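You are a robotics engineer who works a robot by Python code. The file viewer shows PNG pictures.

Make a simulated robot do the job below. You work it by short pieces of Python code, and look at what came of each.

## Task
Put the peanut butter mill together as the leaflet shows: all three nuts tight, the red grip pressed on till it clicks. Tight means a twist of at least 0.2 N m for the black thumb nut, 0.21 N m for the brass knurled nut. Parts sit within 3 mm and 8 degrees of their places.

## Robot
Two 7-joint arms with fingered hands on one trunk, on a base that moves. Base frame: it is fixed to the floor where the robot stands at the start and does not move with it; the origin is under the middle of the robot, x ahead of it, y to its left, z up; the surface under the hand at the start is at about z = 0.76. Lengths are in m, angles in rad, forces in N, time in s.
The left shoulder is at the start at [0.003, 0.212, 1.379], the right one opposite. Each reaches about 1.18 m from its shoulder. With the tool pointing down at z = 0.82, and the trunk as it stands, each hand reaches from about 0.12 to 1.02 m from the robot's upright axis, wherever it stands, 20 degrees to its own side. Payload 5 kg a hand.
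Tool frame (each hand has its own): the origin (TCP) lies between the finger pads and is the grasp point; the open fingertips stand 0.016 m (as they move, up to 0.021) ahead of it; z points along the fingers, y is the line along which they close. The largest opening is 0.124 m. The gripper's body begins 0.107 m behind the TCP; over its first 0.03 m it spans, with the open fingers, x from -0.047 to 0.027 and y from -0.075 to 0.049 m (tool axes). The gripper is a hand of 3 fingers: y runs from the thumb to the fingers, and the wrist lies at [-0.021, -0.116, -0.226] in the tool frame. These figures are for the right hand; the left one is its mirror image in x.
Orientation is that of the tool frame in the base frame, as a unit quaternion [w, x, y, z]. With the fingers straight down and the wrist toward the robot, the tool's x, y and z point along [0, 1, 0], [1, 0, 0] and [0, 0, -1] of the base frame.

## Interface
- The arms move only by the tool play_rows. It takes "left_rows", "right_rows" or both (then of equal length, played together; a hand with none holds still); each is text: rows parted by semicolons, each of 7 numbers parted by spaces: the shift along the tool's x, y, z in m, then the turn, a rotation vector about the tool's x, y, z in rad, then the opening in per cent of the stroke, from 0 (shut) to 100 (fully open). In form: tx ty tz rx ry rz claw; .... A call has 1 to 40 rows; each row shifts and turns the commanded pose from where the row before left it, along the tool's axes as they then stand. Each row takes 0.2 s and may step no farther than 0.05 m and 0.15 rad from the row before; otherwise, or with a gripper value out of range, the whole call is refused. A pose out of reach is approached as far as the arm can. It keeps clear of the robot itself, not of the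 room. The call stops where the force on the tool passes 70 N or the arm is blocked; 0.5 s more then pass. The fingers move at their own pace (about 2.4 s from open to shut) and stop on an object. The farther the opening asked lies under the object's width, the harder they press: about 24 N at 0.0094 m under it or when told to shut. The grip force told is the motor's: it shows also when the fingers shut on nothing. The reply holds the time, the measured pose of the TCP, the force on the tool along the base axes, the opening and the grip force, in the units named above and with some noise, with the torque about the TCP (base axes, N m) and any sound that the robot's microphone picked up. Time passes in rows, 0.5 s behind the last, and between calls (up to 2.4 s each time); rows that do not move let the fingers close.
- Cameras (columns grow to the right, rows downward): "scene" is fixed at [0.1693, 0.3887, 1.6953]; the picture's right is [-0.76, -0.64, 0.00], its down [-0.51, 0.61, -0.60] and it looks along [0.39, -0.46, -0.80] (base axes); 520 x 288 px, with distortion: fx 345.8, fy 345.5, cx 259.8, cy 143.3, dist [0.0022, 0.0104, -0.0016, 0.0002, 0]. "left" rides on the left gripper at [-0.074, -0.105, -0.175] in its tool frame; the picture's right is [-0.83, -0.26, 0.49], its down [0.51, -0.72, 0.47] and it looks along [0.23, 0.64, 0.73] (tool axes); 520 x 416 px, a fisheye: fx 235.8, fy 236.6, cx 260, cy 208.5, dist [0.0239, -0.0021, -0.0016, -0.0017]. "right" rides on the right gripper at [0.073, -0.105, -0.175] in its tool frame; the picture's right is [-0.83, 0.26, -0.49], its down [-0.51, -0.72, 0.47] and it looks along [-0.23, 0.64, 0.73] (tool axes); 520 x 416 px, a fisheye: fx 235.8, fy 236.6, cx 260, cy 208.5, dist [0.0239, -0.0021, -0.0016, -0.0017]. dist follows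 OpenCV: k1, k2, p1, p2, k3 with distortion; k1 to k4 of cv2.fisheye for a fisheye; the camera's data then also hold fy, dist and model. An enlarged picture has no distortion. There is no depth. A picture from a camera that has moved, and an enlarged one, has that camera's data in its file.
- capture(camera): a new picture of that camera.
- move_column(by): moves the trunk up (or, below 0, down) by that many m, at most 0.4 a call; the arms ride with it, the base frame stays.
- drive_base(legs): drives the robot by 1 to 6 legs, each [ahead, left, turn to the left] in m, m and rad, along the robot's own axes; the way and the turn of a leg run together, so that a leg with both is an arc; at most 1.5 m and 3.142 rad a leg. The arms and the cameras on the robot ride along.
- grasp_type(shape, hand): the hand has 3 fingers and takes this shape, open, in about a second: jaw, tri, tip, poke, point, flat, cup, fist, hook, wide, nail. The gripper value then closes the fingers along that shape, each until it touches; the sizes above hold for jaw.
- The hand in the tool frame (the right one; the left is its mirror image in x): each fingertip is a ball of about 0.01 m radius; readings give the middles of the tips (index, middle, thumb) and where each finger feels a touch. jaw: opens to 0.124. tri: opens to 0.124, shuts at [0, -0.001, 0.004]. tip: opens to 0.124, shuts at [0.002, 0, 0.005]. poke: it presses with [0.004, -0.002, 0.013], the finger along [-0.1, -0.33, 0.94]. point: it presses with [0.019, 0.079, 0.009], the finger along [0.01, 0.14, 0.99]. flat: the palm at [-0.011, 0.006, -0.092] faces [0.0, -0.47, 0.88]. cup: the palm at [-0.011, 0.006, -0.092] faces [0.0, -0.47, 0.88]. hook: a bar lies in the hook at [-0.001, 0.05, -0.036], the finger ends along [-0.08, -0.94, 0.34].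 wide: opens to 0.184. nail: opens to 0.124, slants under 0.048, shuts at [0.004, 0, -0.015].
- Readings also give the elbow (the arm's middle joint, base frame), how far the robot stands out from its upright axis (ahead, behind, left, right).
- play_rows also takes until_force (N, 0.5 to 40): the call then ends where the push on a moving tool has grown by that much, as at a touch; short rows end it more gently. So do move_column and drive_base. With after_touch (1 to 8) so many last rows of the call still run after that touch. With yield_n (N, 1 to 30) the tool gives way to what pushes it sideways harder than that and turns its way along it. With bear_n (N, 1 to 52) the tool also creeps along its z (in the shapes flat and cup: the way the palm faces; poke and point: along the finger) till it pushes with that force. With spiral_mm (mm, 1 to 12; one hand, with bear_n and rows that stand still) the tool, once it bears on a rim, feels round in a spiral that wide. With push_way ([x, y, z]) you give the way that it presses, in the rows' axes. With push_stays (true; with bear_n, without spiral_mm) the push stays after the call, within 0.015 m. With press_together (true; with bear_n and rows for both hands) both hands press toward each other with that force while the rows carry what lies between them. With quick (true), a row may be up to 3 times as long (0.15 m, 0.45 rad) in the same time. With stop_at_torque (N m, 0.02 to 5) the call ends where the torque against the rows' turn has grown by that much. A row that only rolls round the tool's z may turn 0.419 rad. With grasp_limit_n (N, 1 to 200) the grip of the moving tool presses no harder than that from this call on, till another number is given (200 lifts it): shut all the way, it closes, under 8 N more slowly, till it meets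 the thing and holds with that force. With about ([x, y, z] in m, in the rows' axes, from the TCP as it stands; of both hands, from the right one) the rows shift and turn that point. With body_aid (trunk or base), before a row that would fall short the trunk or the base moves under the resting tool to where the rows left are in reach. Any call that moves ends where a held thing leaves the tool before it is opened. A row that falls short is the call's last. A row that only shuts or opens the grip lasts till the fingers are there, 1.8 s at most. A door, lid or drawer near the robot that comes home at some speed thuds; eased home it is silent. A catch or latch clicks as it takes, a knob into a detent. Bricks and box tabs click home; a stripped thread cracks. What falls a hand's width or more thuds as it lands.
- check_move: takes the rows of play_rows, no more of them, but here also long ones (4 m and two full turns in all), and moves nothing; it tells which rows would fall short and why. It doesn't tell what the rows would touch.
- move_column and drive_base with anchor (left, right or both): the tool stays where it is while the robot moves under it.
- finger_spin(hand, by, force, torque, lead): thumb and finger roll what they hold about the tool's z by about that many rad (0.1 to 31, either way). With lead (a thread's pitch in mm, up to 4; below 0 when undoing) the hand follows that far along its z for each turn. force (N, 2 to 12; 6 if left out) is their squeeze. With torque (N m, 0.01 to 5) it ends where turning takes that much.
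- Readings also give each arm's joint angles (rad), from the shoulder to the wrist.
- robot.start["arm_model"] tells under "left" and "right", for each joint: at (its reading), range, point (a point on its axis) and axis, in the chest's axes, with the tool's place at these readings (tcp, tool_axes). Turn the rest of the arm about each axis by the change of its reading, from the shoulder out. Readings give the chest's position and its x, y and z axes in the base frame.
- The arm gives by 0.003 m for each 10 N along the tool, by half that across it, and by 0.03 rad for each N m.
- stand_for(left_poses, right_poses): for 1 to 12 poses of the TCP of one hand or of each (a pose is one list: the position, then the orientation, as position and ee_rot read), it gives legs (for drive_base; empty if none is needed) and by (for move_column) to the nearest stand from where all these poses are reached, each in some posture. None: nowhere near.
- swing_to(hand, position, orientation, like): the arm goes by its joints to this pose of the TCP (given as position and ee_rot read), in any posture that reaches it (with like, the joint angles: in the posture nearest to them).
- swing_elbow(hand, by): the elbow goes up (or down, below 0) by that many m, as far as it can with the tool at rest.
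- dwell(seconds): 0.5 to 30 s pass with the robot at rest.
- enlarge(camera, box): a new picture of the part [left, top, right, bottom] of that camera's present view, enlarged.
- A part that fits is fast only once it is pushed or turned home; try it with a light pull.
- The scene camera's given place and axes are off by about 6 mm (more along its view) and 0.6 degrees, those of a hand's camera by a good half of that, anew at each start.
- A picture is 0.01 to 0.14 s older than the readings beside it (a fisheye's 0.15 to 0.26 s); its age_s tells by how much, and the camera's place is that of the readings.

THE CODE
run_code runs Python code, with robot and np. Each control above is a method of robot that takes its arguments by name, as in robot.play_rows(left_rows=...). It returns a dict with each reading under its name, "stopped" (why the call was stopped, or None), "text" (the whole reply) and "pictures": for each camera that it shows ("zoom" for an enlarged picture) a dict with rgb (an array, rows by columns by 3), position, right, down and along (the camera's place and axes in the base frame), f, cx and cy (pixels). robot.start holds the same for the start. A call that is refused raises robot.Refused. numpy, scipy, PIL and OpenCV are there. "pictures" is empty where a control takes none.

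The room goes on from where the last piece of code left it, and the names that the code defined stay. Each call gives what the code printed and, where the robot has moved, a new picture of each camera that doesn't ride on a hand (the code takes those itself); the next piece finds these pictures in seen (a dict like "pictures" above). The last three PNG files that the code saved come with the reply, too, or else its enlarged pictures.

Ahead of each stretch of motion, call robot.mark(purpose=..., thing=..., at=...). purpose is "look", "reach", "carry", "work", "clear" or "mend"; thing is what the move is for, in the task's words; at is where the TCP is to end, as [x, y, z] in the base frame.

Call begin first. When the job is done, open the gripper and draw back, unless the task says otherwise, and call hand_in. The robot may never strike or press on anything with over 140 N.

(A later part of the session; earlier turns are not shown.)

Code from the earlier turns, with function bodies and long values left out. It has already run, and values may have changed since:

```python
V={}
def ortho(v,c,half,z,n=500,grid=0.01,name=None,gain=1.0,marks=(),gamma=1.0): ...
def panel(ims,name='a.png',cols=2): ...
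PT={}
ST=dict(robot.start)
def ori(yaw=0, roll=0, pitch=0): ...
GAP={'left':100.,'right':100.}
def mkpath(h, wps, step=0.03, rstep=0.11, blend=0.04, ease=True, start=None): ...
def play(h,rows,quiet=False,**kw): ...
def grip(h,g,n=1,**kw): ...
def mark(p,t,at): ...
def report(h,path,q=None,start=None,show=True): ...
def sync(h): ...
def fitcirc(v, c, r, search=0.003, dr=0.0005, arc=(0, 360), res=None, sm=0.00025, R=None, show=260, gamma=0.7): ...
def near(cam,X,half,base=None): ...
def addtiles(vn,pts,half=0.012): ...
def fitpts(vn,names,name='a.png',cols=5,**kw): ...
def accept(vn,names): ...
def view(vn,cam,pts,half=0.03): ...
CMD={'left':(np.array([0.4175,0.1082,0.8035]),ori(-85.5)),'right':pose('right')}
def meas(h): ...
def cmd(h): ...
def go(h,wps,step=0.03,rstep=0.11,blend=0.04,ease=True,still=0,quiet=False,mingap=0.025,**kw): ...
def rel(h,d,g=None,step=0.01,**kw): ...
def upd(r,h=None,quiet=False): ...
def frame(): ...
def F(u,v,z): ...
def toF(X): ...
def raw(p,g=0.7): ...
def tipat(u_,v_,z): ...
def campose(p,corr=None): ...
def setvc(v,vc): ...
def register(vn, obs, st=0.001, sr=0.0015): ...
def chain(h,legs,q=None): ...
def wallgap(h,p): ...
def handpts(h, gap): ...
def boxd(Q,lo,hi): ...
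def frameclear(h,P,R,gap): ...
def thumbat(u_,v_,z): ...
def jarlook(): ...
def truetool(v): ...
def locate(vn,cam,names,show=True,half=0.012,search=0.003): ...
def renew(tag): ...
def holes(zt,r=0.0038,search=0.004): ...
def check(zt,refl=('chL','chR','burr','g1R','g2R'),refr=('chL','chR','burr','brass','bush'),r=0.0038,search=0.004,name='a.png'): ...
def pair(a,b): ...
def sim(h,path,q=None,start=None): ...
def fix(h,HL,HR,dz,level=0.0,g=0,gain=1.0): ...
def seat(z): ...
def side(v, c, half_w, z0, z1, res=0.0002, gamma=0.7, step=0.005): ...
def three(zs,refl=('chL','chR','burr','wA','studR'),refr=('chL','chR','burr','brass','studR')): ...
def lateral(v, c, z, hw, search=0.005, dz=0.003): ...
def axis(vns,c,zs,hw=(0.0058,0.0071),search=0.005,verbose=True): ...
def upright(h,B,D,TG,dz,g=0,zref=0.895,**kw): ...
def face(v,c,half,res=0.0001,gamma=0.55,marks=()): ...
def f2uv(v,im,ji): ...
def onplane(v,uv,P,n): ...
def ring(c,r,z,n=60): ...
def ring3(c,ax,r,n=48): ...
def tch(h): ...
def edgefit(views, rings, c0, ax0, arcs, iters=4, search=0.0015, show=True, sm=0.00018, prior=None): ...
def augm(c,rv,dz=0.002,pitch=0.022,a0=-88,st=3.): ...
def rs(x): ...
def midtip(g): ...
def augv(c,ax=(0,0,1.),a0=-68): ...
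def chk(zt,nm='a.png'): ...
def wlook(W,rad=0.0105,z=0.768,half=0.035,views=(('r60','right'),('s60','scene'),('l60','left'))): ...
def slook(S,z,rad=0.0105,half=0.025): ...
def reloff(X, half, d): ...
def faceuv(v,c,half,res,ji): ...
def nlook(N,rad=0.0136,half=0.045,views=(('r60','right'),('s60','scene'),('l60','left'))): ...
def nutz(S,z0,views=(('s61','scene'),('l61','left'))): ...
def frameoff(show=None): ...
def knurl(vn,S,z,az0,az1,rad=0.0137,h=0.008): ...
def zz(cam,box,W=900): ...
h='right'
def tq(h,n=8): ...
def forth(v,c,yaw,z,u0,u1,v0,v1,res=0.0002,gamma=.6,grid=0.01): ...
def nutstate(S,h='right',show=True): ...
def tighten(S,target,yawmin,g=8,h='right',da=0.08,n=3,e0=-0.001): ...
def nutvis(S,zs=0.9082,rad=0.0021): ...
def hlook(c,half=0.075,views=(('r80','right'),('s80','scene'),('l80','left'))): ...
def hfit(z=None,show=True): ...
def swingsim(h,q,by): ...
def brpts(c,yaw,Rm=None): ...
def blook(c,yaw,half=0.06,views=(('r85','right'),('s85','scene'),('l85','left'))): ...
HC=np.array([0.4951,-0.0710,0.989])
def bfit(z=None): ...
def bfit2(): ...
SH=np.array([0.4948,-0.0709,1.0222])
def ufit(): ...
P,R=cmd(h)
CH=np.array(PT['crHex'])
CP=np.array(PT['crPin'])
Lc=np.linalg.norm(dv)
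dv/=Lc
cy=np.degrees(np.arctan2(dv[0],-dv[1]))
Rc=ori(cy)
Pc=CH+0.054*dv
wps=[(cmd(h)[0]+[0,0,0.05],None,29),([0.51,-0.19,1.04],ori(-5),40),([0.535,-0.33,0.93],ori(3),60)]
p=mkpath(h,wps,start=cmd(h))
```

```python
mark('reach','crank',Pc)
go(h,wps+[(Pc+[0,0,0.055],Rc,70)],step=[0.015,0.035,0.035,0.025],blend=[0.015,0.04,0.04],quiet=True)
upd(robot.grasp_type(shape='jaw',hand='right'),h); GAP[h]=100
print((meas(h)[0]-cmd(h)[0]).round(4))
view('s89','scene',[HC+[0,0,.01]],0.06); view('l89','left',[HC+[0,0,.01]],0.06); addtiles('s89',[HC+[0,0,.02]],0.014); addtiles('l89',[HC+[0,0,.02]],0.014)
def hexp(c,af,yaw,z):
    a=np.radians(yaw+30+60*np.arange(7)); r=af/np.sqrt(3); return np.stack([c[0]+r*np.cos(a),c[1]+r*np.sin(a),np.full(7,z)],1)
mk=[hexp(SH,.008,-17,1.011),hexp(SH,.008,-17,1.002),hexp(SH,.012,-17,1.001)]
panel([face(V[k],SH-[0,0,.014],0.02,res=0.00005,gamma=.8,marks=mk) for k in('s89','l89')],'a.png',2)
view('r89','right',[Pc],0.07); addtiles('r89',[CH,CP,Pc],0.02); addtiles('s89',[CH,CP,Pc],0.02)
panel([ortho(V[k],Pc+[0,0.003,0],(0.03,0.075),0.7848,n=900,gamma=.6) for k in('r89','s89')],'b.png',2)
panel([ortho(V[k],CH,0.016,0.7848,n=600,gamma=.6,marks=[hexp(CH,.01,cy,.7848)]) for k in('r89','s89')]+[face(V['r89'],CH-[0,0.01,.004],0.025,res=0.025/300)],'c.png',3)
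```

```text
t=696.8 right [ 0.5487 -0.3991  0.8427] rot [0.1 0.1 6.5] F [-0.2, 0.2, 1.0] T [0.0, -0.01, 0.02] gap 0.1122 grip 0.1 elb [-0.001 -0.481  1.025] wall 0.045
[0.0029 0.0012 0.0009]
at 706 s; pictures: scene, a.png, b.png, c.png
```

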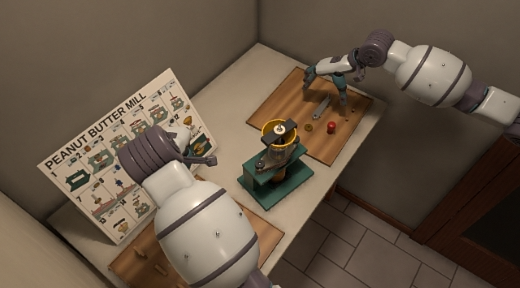

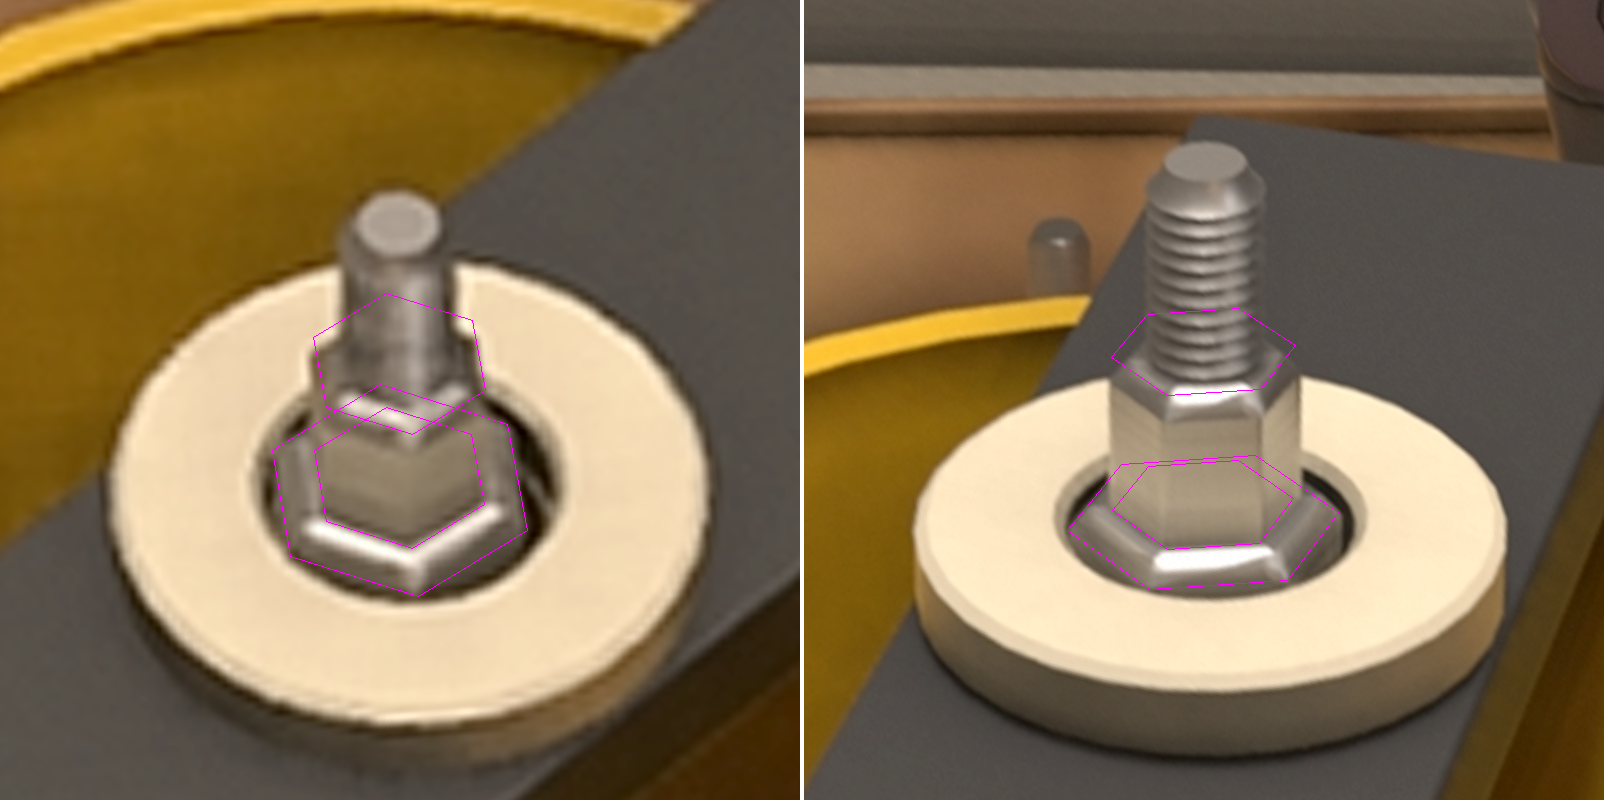

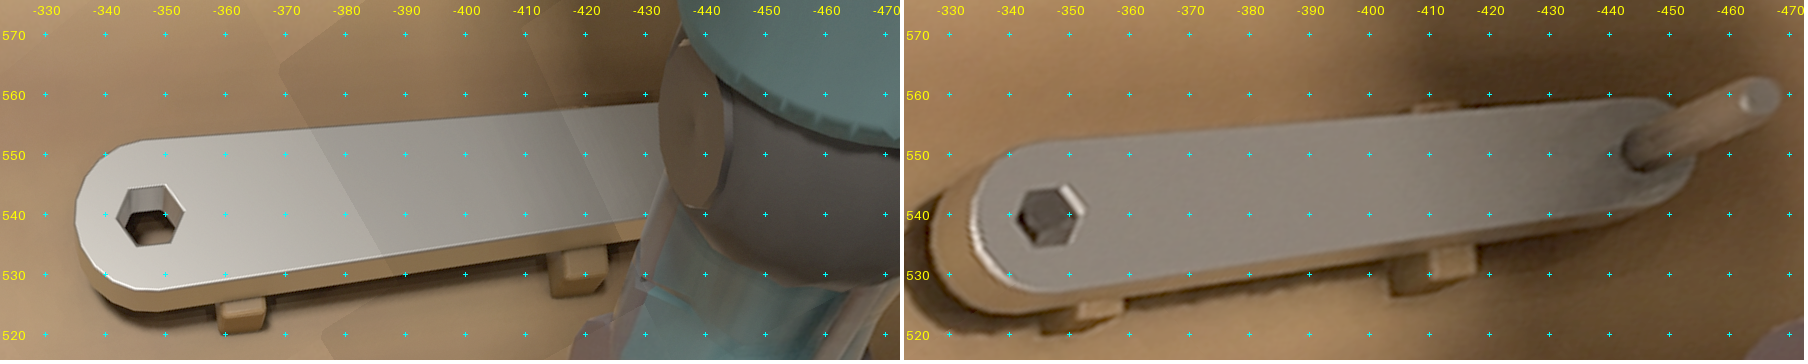

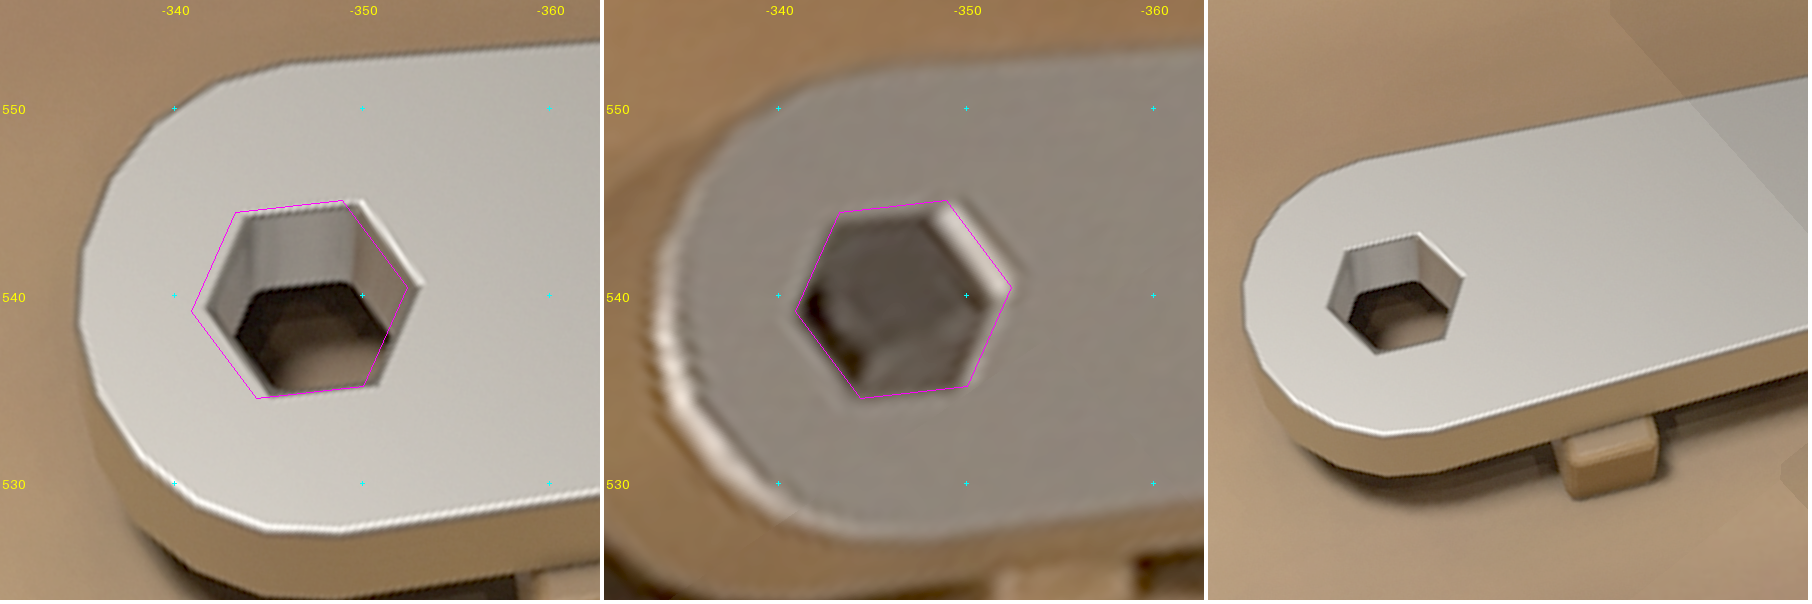

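```python
CH=np.array([0.5398,-0.3469,0.7848]); CMD[h]=(meas(h)[0],ori(6.5))
Pc=CH+0.044*dv; Pc[2]=0.7882; Pc=Pc-Rc@np.array([0,-0.0003,0])
def crpts(c,yaw,R=None):
    a=np.radians(yaw); u=np.array([np.cos(a),np.sin(a),0]); w=np.array([u[1],-u[0],0])
    if R is not None: u,w=R
    t=np.linspace(0,np.pi,7); A=[c+0.0125*(np.cos(x)*u-np.sin(x)*w) for x in t]; B=[c+0.1*w+0.009*(-np.cos(x)*u+np.sin(x)*w) for x in t]
    P=np.array(A+B+A[:1]); s=np.r_[0,np.cumsum(np.linalg.norm(np.diff(P,axis=0),axis=1))]; ss=np.linspace(0,s[-1],260)
    return np.stack([np.interp(ss,s,P[:,i]) for i in range(3)],1)
def clook(c,yaw,half=0.065):
    Pm,Rm=meas('right'); TW=Pm+np.array(ST['right_fingertips'])@Rm.T; ims=[]; a=np.radians(yaw); w=np.array([np.sin(a),-np.cos(a),0]); m=c+0.04*w
    for vn,cam in(('r90','right'),('s90','scene'),('l90','left')):
        view(vn,cam,[m],half); addtiles(vn,[c,m,c+0.1*w],0.02)
        ims.append(face(V[vn],m,half,res=half/300,marks=[crpts(c,yaw),hexp(c,.01,yaw,c[2]),TW[0],TW[1],TW[2]]))
    print('hex in tool',(Rm.T@(c-Pm)*1000).round(1)); panel(ims,'a.png',3)
go(h,[(Pc+[0,0,0.025],Rc,36),(Pc+[0,0,0.012],Rc,28),(Pc,Rc,27)],step=[0.006,0.004,0.005],blend=0.004,still=2,until_force=4); tch(h)
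clook(CH,cy)
```

```text
t=711.1 right [ 0.5443 -0.3917  0.7871] rot [0.1 0.1 6.5] F [0.1, -0.4, 1.1] T [0.01, 0.0, -0.02] gap 0.0342 grip 0.0 elb [-0.008 -0.464  1.008] wall 0.063
   stopped: None {'right_mean force': [0.16, 0.11, 0.17]}
   meas-cmd mm [-0.7 -1.1 -1.1] deg [0.08 0.09 0.12]
no touch
hex in tool [45.   0.6  2.4]
at 711 s; pictures: scene, a.png
```

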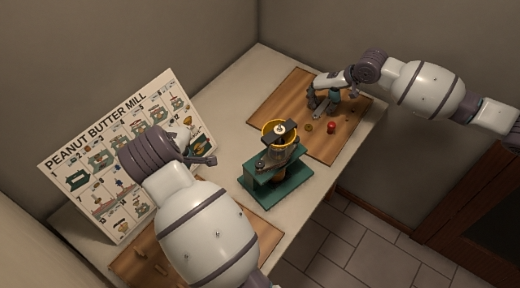

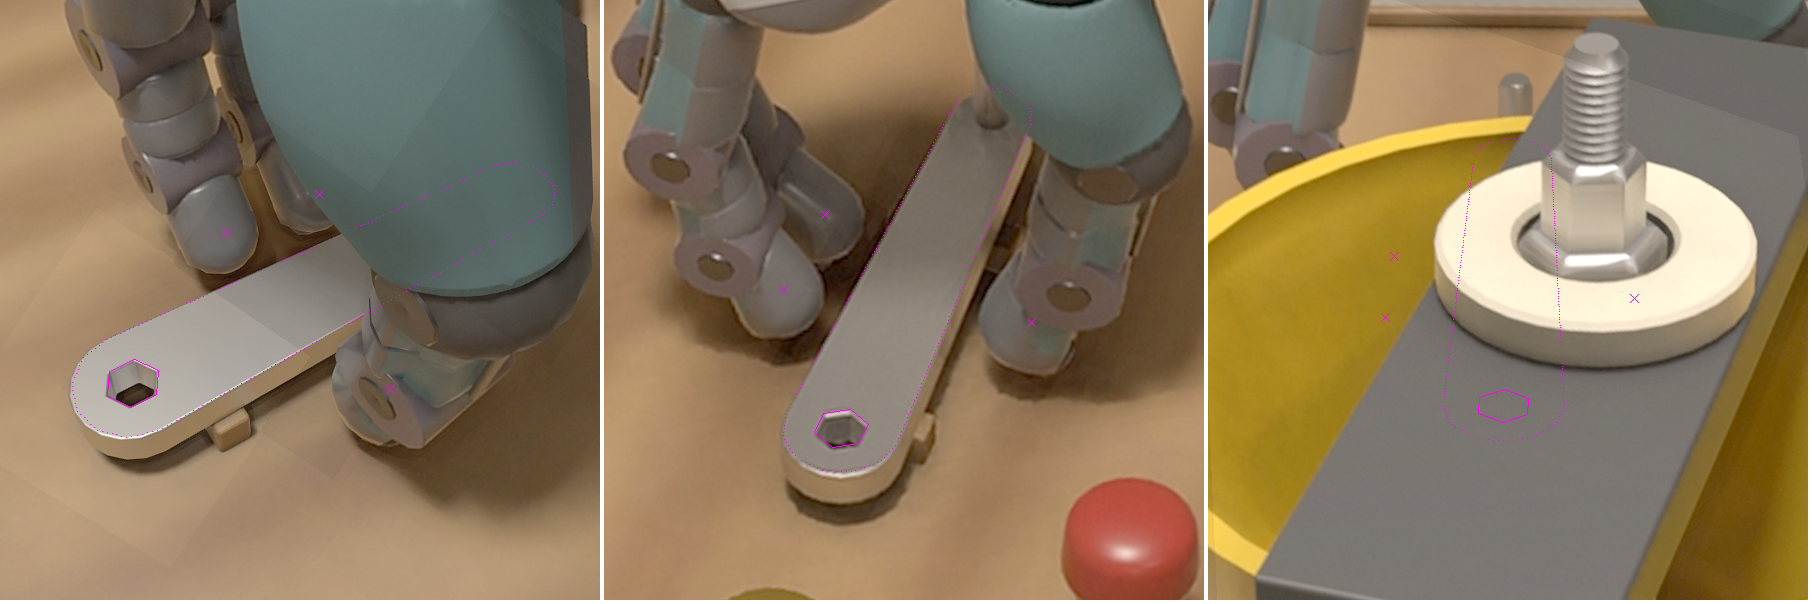

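```python
play(h,['0 0.0005 -0.0005 0 0 0 22'],quiet=True,grasp_limit_n=10)
grip(h,3,2); tch(h); Pg=meas(h)[0].copy()
mark('carry','crank',[0.481,-0.112,1.013])
if ST.get('right_touch') and all(t is not None for t in ST['right_touch']):
    rel(h,[0,0,0.035],step=0.009,still=3); tch(h)
C1=CH+(meas(h)[0]-Pg); clook(C1,cy)
```

```text
t=713.8 right [ 0.5457 -0.3916  0.788 ] rot [0.1 0.1 6.5] F [1.7, -0.5, -0.3] T [0.02, -0.05, -0.02] gap 0.0165 grip 10.1 elb [-0.007 -0.466  1.01 ] wall 0.061
   stopped: None {'right_mean force': [-0.01, -0.15, 0.13], 'right_touch': [[0.0094, 0.0108, 0.005], [-0.016, 0.0086, 0.0047], [0.0001, -0.0118, 0.0035]]}
tips [[0.0087, 0.0187, 0.0045], [-0.0155, 0.0171, 0.0049], [0.0006, -0.021, 0.0028]] rel [[0.7, -7.9, 0.5], [-0.5, -8.5, -0.2], [-0.5, 9.2, 0.7]]
t=715.6 right [ 0.5455 -0.3923  0.8224] rot [0.1 0.1 6.5] F [1.1, -0.1, -2.2] T [-0.01, -0.01, 0.01] gap 0.0166 grip 10.2 elb [-0.006 -0.474  1.016] wall 0.052
   stopped: None {'right_mean force': [-0.53, 0.28, -1.52], 'right_touch': [[0.0095, 0.0106, 0.0057], [-0.0162, 0.0101, 0.0048], [0.0002, -0.0129, 0.0041]]}
   meas-cmd mm [ 0.5 -1.7 -0.8] deg [0.08 0.09 0.12]
tips [[0.0096, 0.0179, 0.0048], [-0.0155, 0.0171, 0.0049], [0.0006, -0.021, 0.0028]] rel [[-0.1, -7.3, 0.9], [-0.7, -7.0, -0.1], [-0.4, 8.1, 1.3]]
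hex in tool [45.1 -0.8  3.3]
at 716 s; pictures: scene, a.png
```

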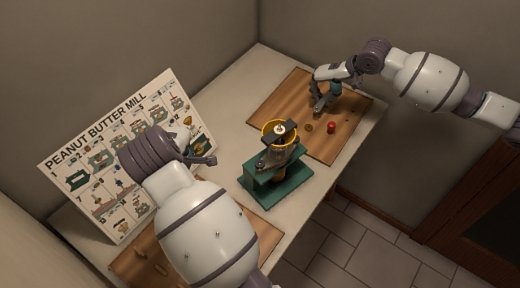

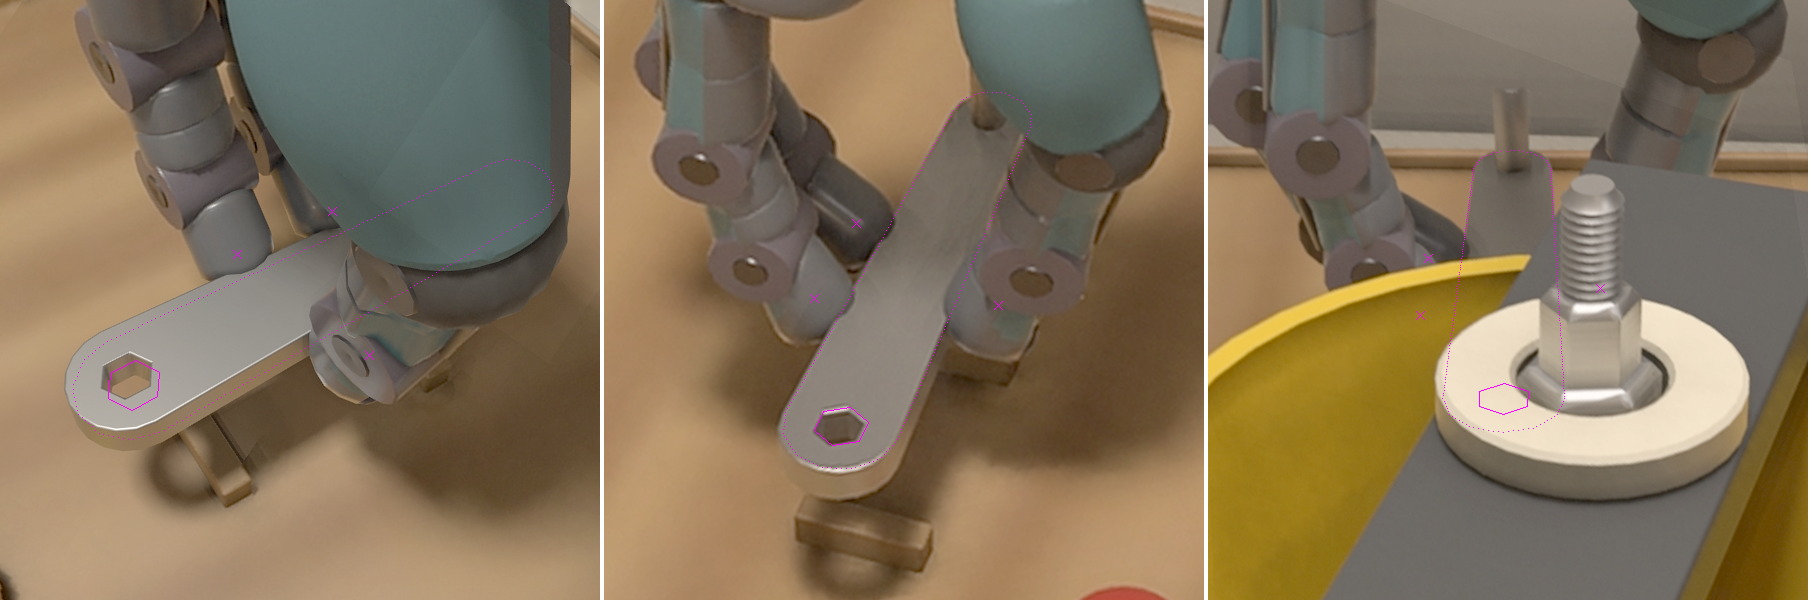

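```python
KO=np.array([0.0455,0.0003,0.003]); SY=-18.7
Rp=ori(SY); Pp=np.array([SH[0],SH[1],1.037])-Rp@KO
wps=[([0.535,-0.37,0.93],Rc,3),([0.495,-0.24,1.052],ori(-10),3),(Pp+[0,0,0.012],Rp,3),(Pp,Rp,3)]
go(h,wps,step=[0.025,0.028,0.02,0.007],blend=[0.04,0.04,0.006],still=3); tch(h)
def kfit(half=0.025):
    Pm,Rm=meas(h); c=Pm+Rm@KO; ims=[]; big=[]
    for vn,cam in(('r91','right'),('s91','scene'),('l91','left')):
        view(vn,cam,[c+Rm@[-0.04,0,0]],0.07); addtiles(vn,[c-[0,0,.006]],0.018); addtiles(vn,[c+Rm@[-0.1,0,-0.01]],0.02)
        t=np.r_[SH[:2],c[2]]
        ims.append(face(V[vn],t-[0,0,.008],half,res=half/300,gamma=.7,marks=[hexp(t,.01,SY,c[2]),crpts(t,SY),ring(SH,.002,SH[2]),ring(SH,.015,1.0005)]))
        big.append(face(V[vn],t+Rm@[-0.04,0,0.005],0.07,res=0.07/300,marks=[crpts(t,SY)]))
    print('hex by reading - axis',((c-SH)*1000).round(1)); panel(ims,'a.png',3); panel(big,'b.png',3); return c
kfit()
```

```text
t=720.3 right [ 0.4787 -0.1154  1.0398] rot [  0.1  -0.1 -18.4] F [0.5, 0.4, -1.1] T [-0.01, -0.01, -0.01] gap 0.0163 grip 9.9 elb [ 0.086 -0.335  1.01 ] wall 0.198
   stopped: None {'right_mean force': [0.05, 0.09, -1.7], 'right_touch': [[0.0087, 0.009, 0.005], [-0.0149, 0.0094, 0.0062], [0.001, -0.0129, 0.0042]]}
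   meas-cmd mm [-1.2 -1.5 -0.2] deg [ 0.07 -0.09  0.31]
tips [[0.0096, 0.0179, 0.0048], [-0.0146, 0.0167, 0.005], [0.0006, -0.021, 0.0028]] rel [[-0.9, -8.9, 0.2], [-0.3, -7.3, 1.2], [0.4, 8.1, 1.4]]
hex by reading - axis [-1.5 -1.4 14.7]
at 720 s; pictures: scene, a.png, b.png
```

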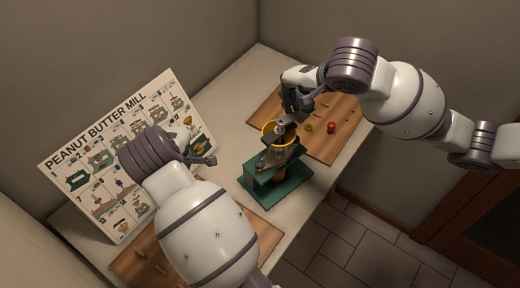

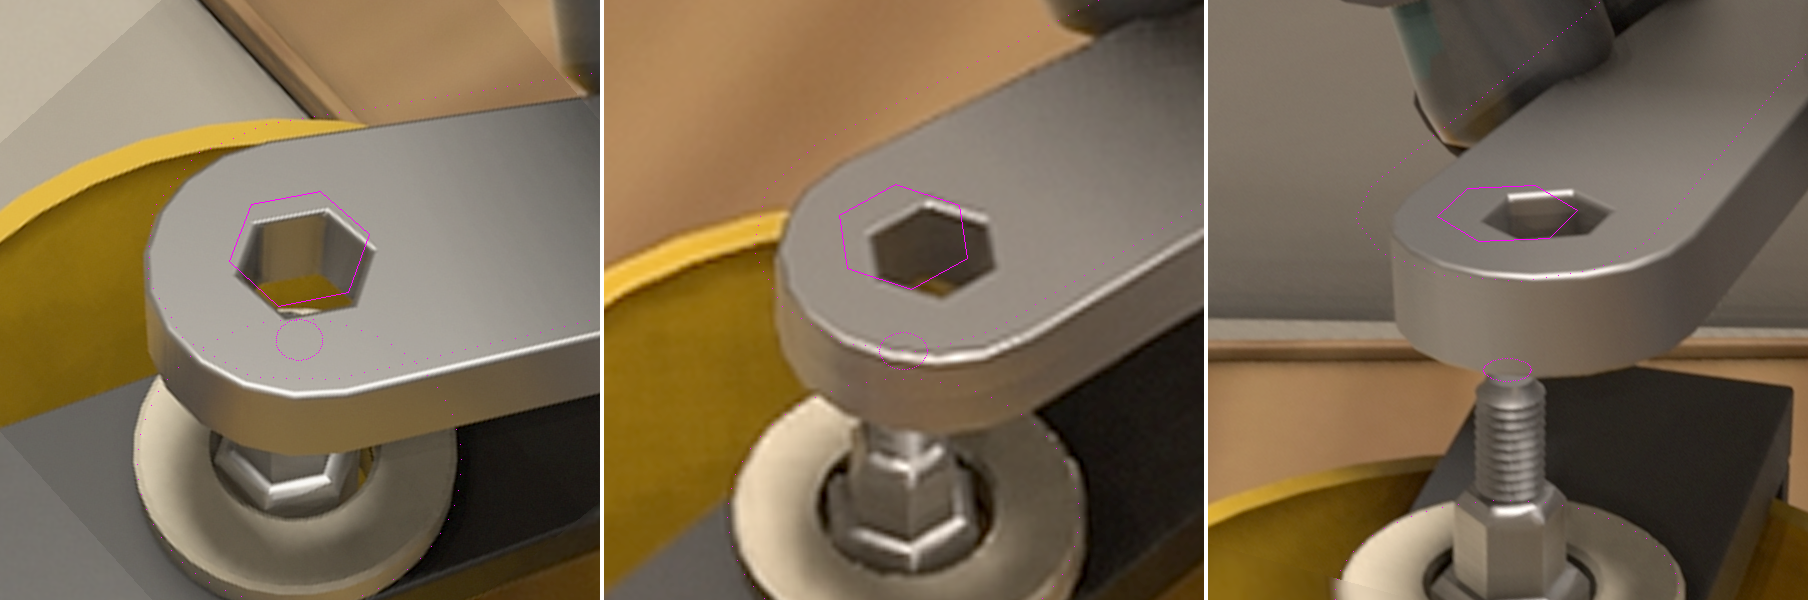

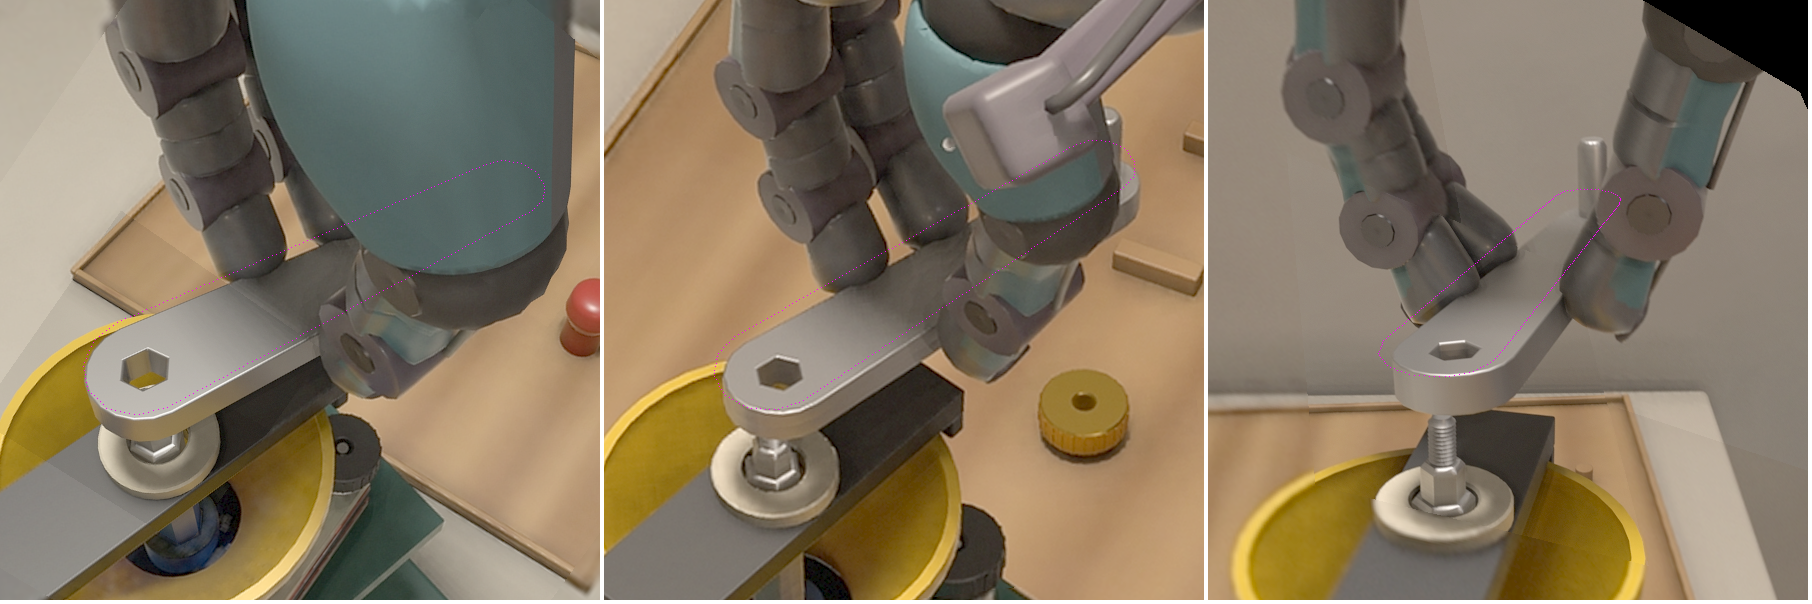

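```python
P,R=cmd(h); Hx=P+R@KO; R2=ori(SY-0.3,-2)
Hx2=Hx+[0.003,-0.0008,-0.004]
go(h,[(Hx2-R2@KO,R2,3)],step=0.003,rstep=0.02,still=3); tch(h)
kfit()
```

```text
t=721.8 right [ 0.4813 -0.1158  1.038 ] rot [ -2.    0.2 -18.8] F [0.1, 0.0, -1.5] T [0.04, 0.01, 0.02] gap 0.0165 grip 9.9 elb [ 0.095 -0.34   1.014] wall 0.195
   stopped: None {'right_mean force': [-0.04, -0.02, -1.53], 'right_touch': [[0.0091, 0.0101, 0.005], [-0.0149, 0.0085, 0.0051], [0.0009, -0.0133, 0.0048]]}
   meas-cmd mm [-1.4 -1.3  0.4] deg [-0.07 -0.07  0.2 ]
tips [[0.0078, 0.0169, 0.0047], [-0.0158, 0.0154, 0.0049], [0.0011, -0.0208, 0.0027]] rel [[1.3, -6.8, 0.3], [0.9, -6.9, 0.2], [-0.2, 7.5, 2.1]]
hex by reading - axis [ 1.4 -2.1 11.2]
at 722 s; pictures: scene, a.png, b.png
```

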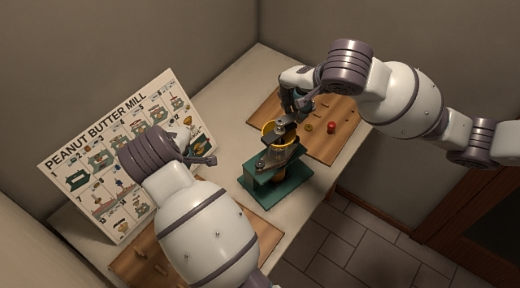

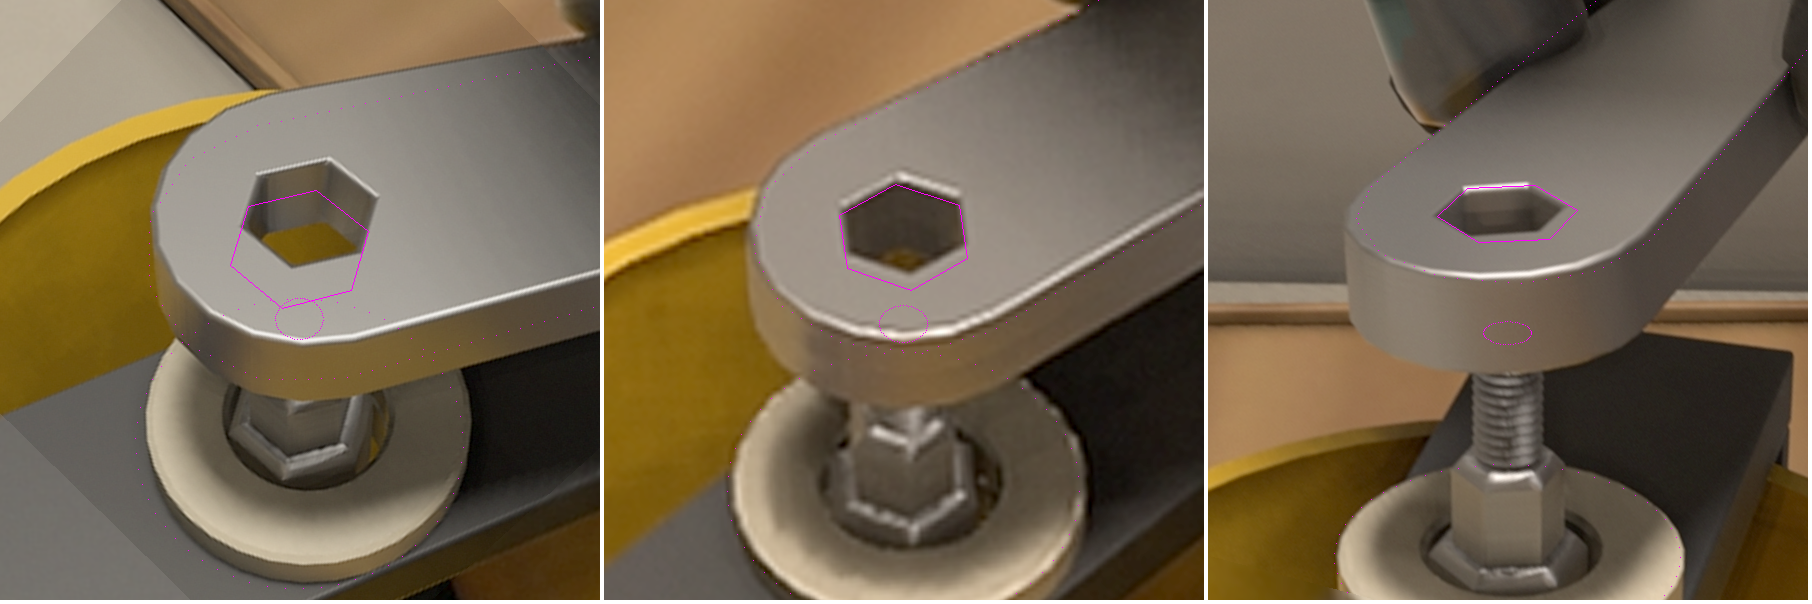

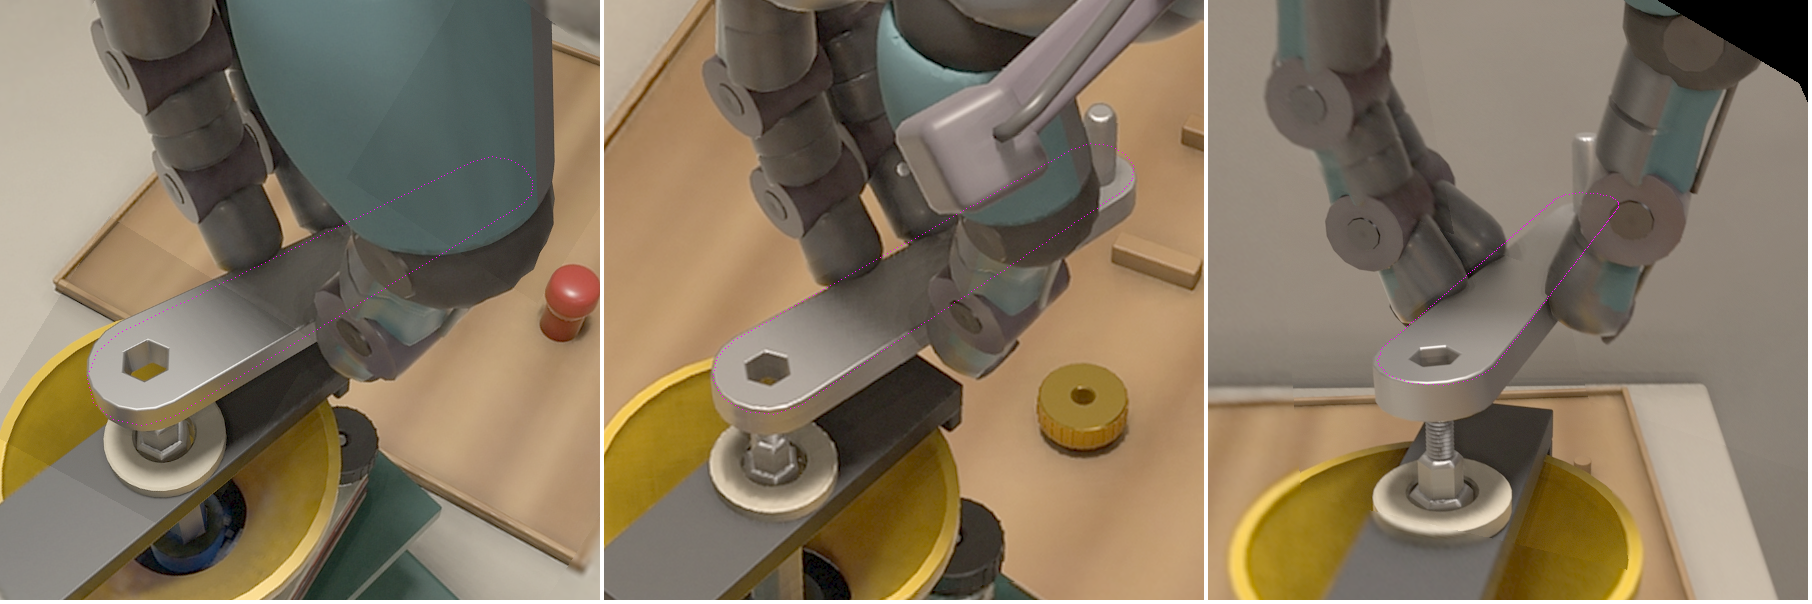

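```python
P,R=cmd(h)
go(h,[(P+[-0.0007,0.001,-0.0015],R,3),(P+[-0.0007,0.001,-0.0125],R,3)],step=0.002,blend=0,still=3,until_force=3); tch(h)
kfit()
```

```text
t=724.2 right [ 0.4815 -0.1164  1.0231] rot [ -2.    0.2 -18.8] F [0.7, 0.1, -1.4] T [0.01, -0.02, -0.02] gap 0.0165 grip 10.3 elb [ 0.089 -0.337  1.01 ] wall 0.197
   stopped: None {'right_mean force': [-0.44, 0.17, -1.74], 'right_touch': [[0.0093, 0.0095, 0.004], [-0.0153, 0.0087, 0.0063], [0.0001, -0.0125, 0.0033]]}
   meas-cmd mm [-0.5 -2.9 -2. ] deg [-0.07 -0.07  0.2 ]
tips [[0.0078, 0.0169, 0.0047], [-0.0158, 0.0154, 0.0049], [0.0011, -0.0208, 0.0027]] rel [[1.5, -7.4, -0.7], [0.5, -6.7, 1.4], [-1.0, 8.3, 0.6]]
hex by reading - axis [ 1.6 -2.7 -3.7]
at 724 s; pictures: scene, a.png, b.png
```

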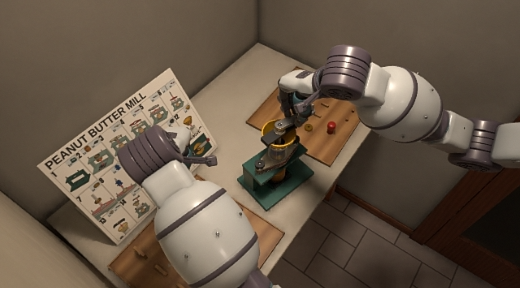

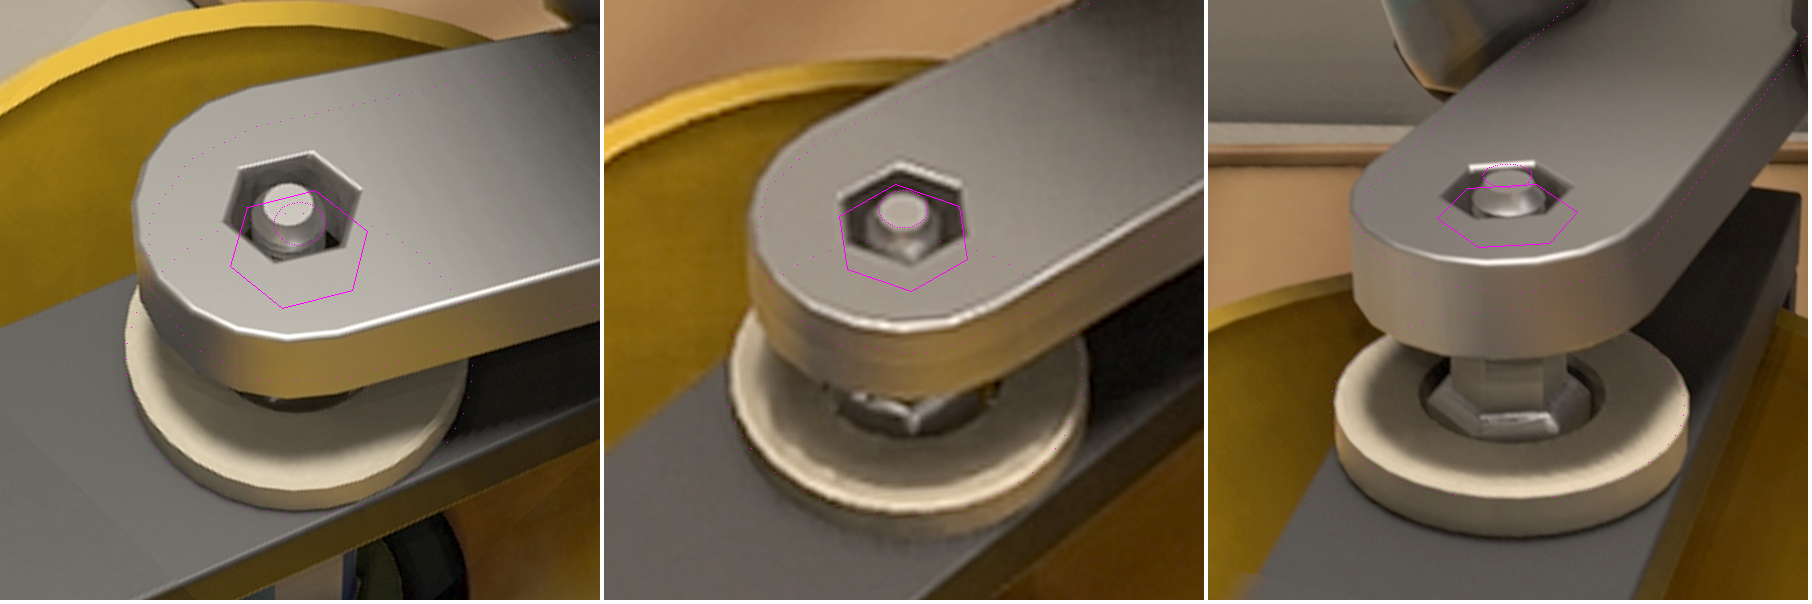

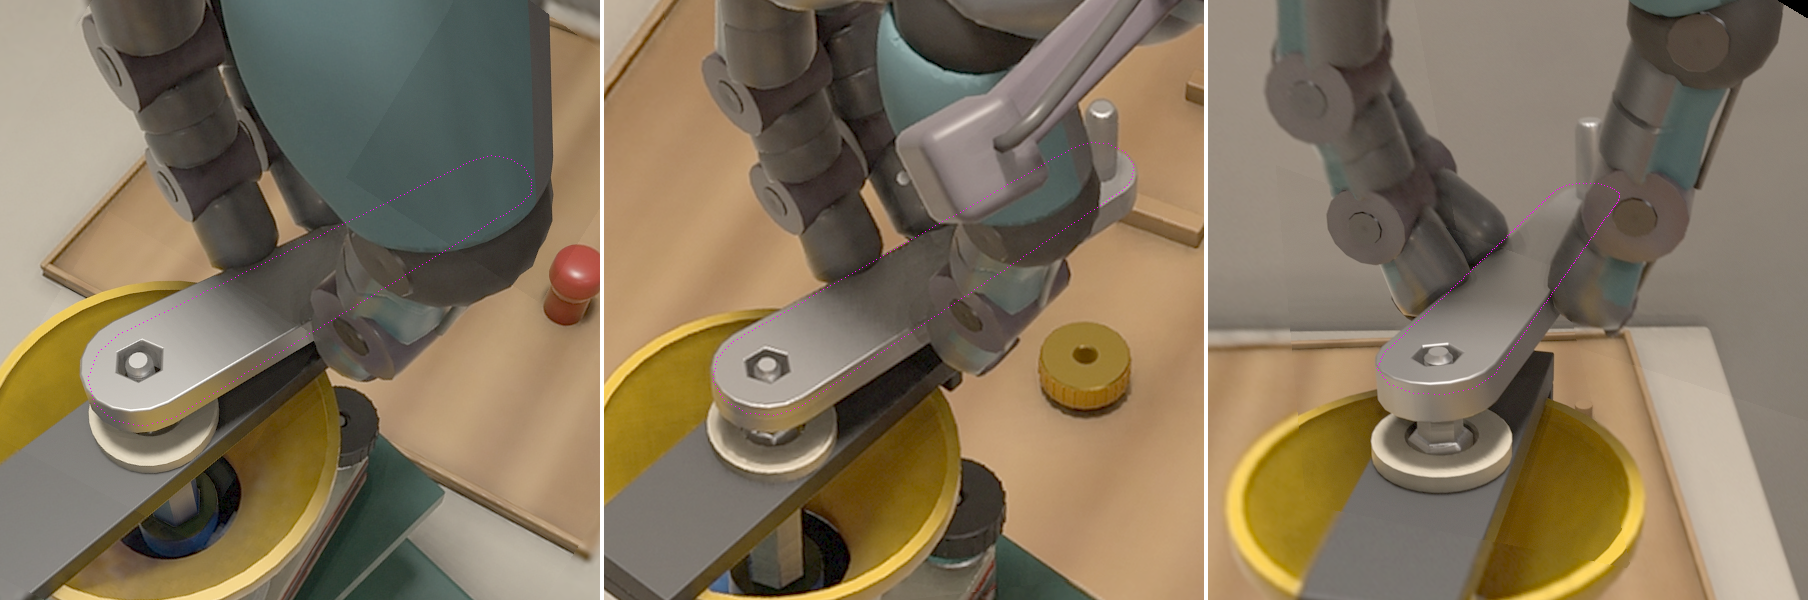

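```python
rel(h,[0,0.0003,-0.013],step=0.001,ease=False,until_force=2.5); tch(h)
kfit()
```

```text
t=726.6 right [ 0.4819 -0.1148  1.0202] rot [ -2.    0.1 -18.9] F [0.3, -0.7, 0.4] T [0.02, -0.02, -0.02] gap 0.0121 grip 9.6 elb [ 0.086 -0.339  1.01 ] wall 0.194
   stopped: stopped in row 9 (right hand): the force on the tool changed by as much as was asked; the commanded pose now lies on the row's line, as far along as the tool got {'right_touch': [[0.0077, 0.0095, 0.0122], None, [0.0021, -0.012, 0.0142]]}
   meas-cmd mm [-0.1 -1.4 -0. ] deg [-0.09 -0.23  0.11]
tips [[0.0087, 0.0109, 0.0027], [-0.0143, 0.0116, 0.004], [0.0018, -0.0103, 0.0012]] rel [[-1.0, -1.4, 9.5], None, [0.3, -1.7, 13.0]]
hex by reading - axis [ 2.1 -1.1 -6.6]
at 727 s; pictures: scene, a.png, b.png
```

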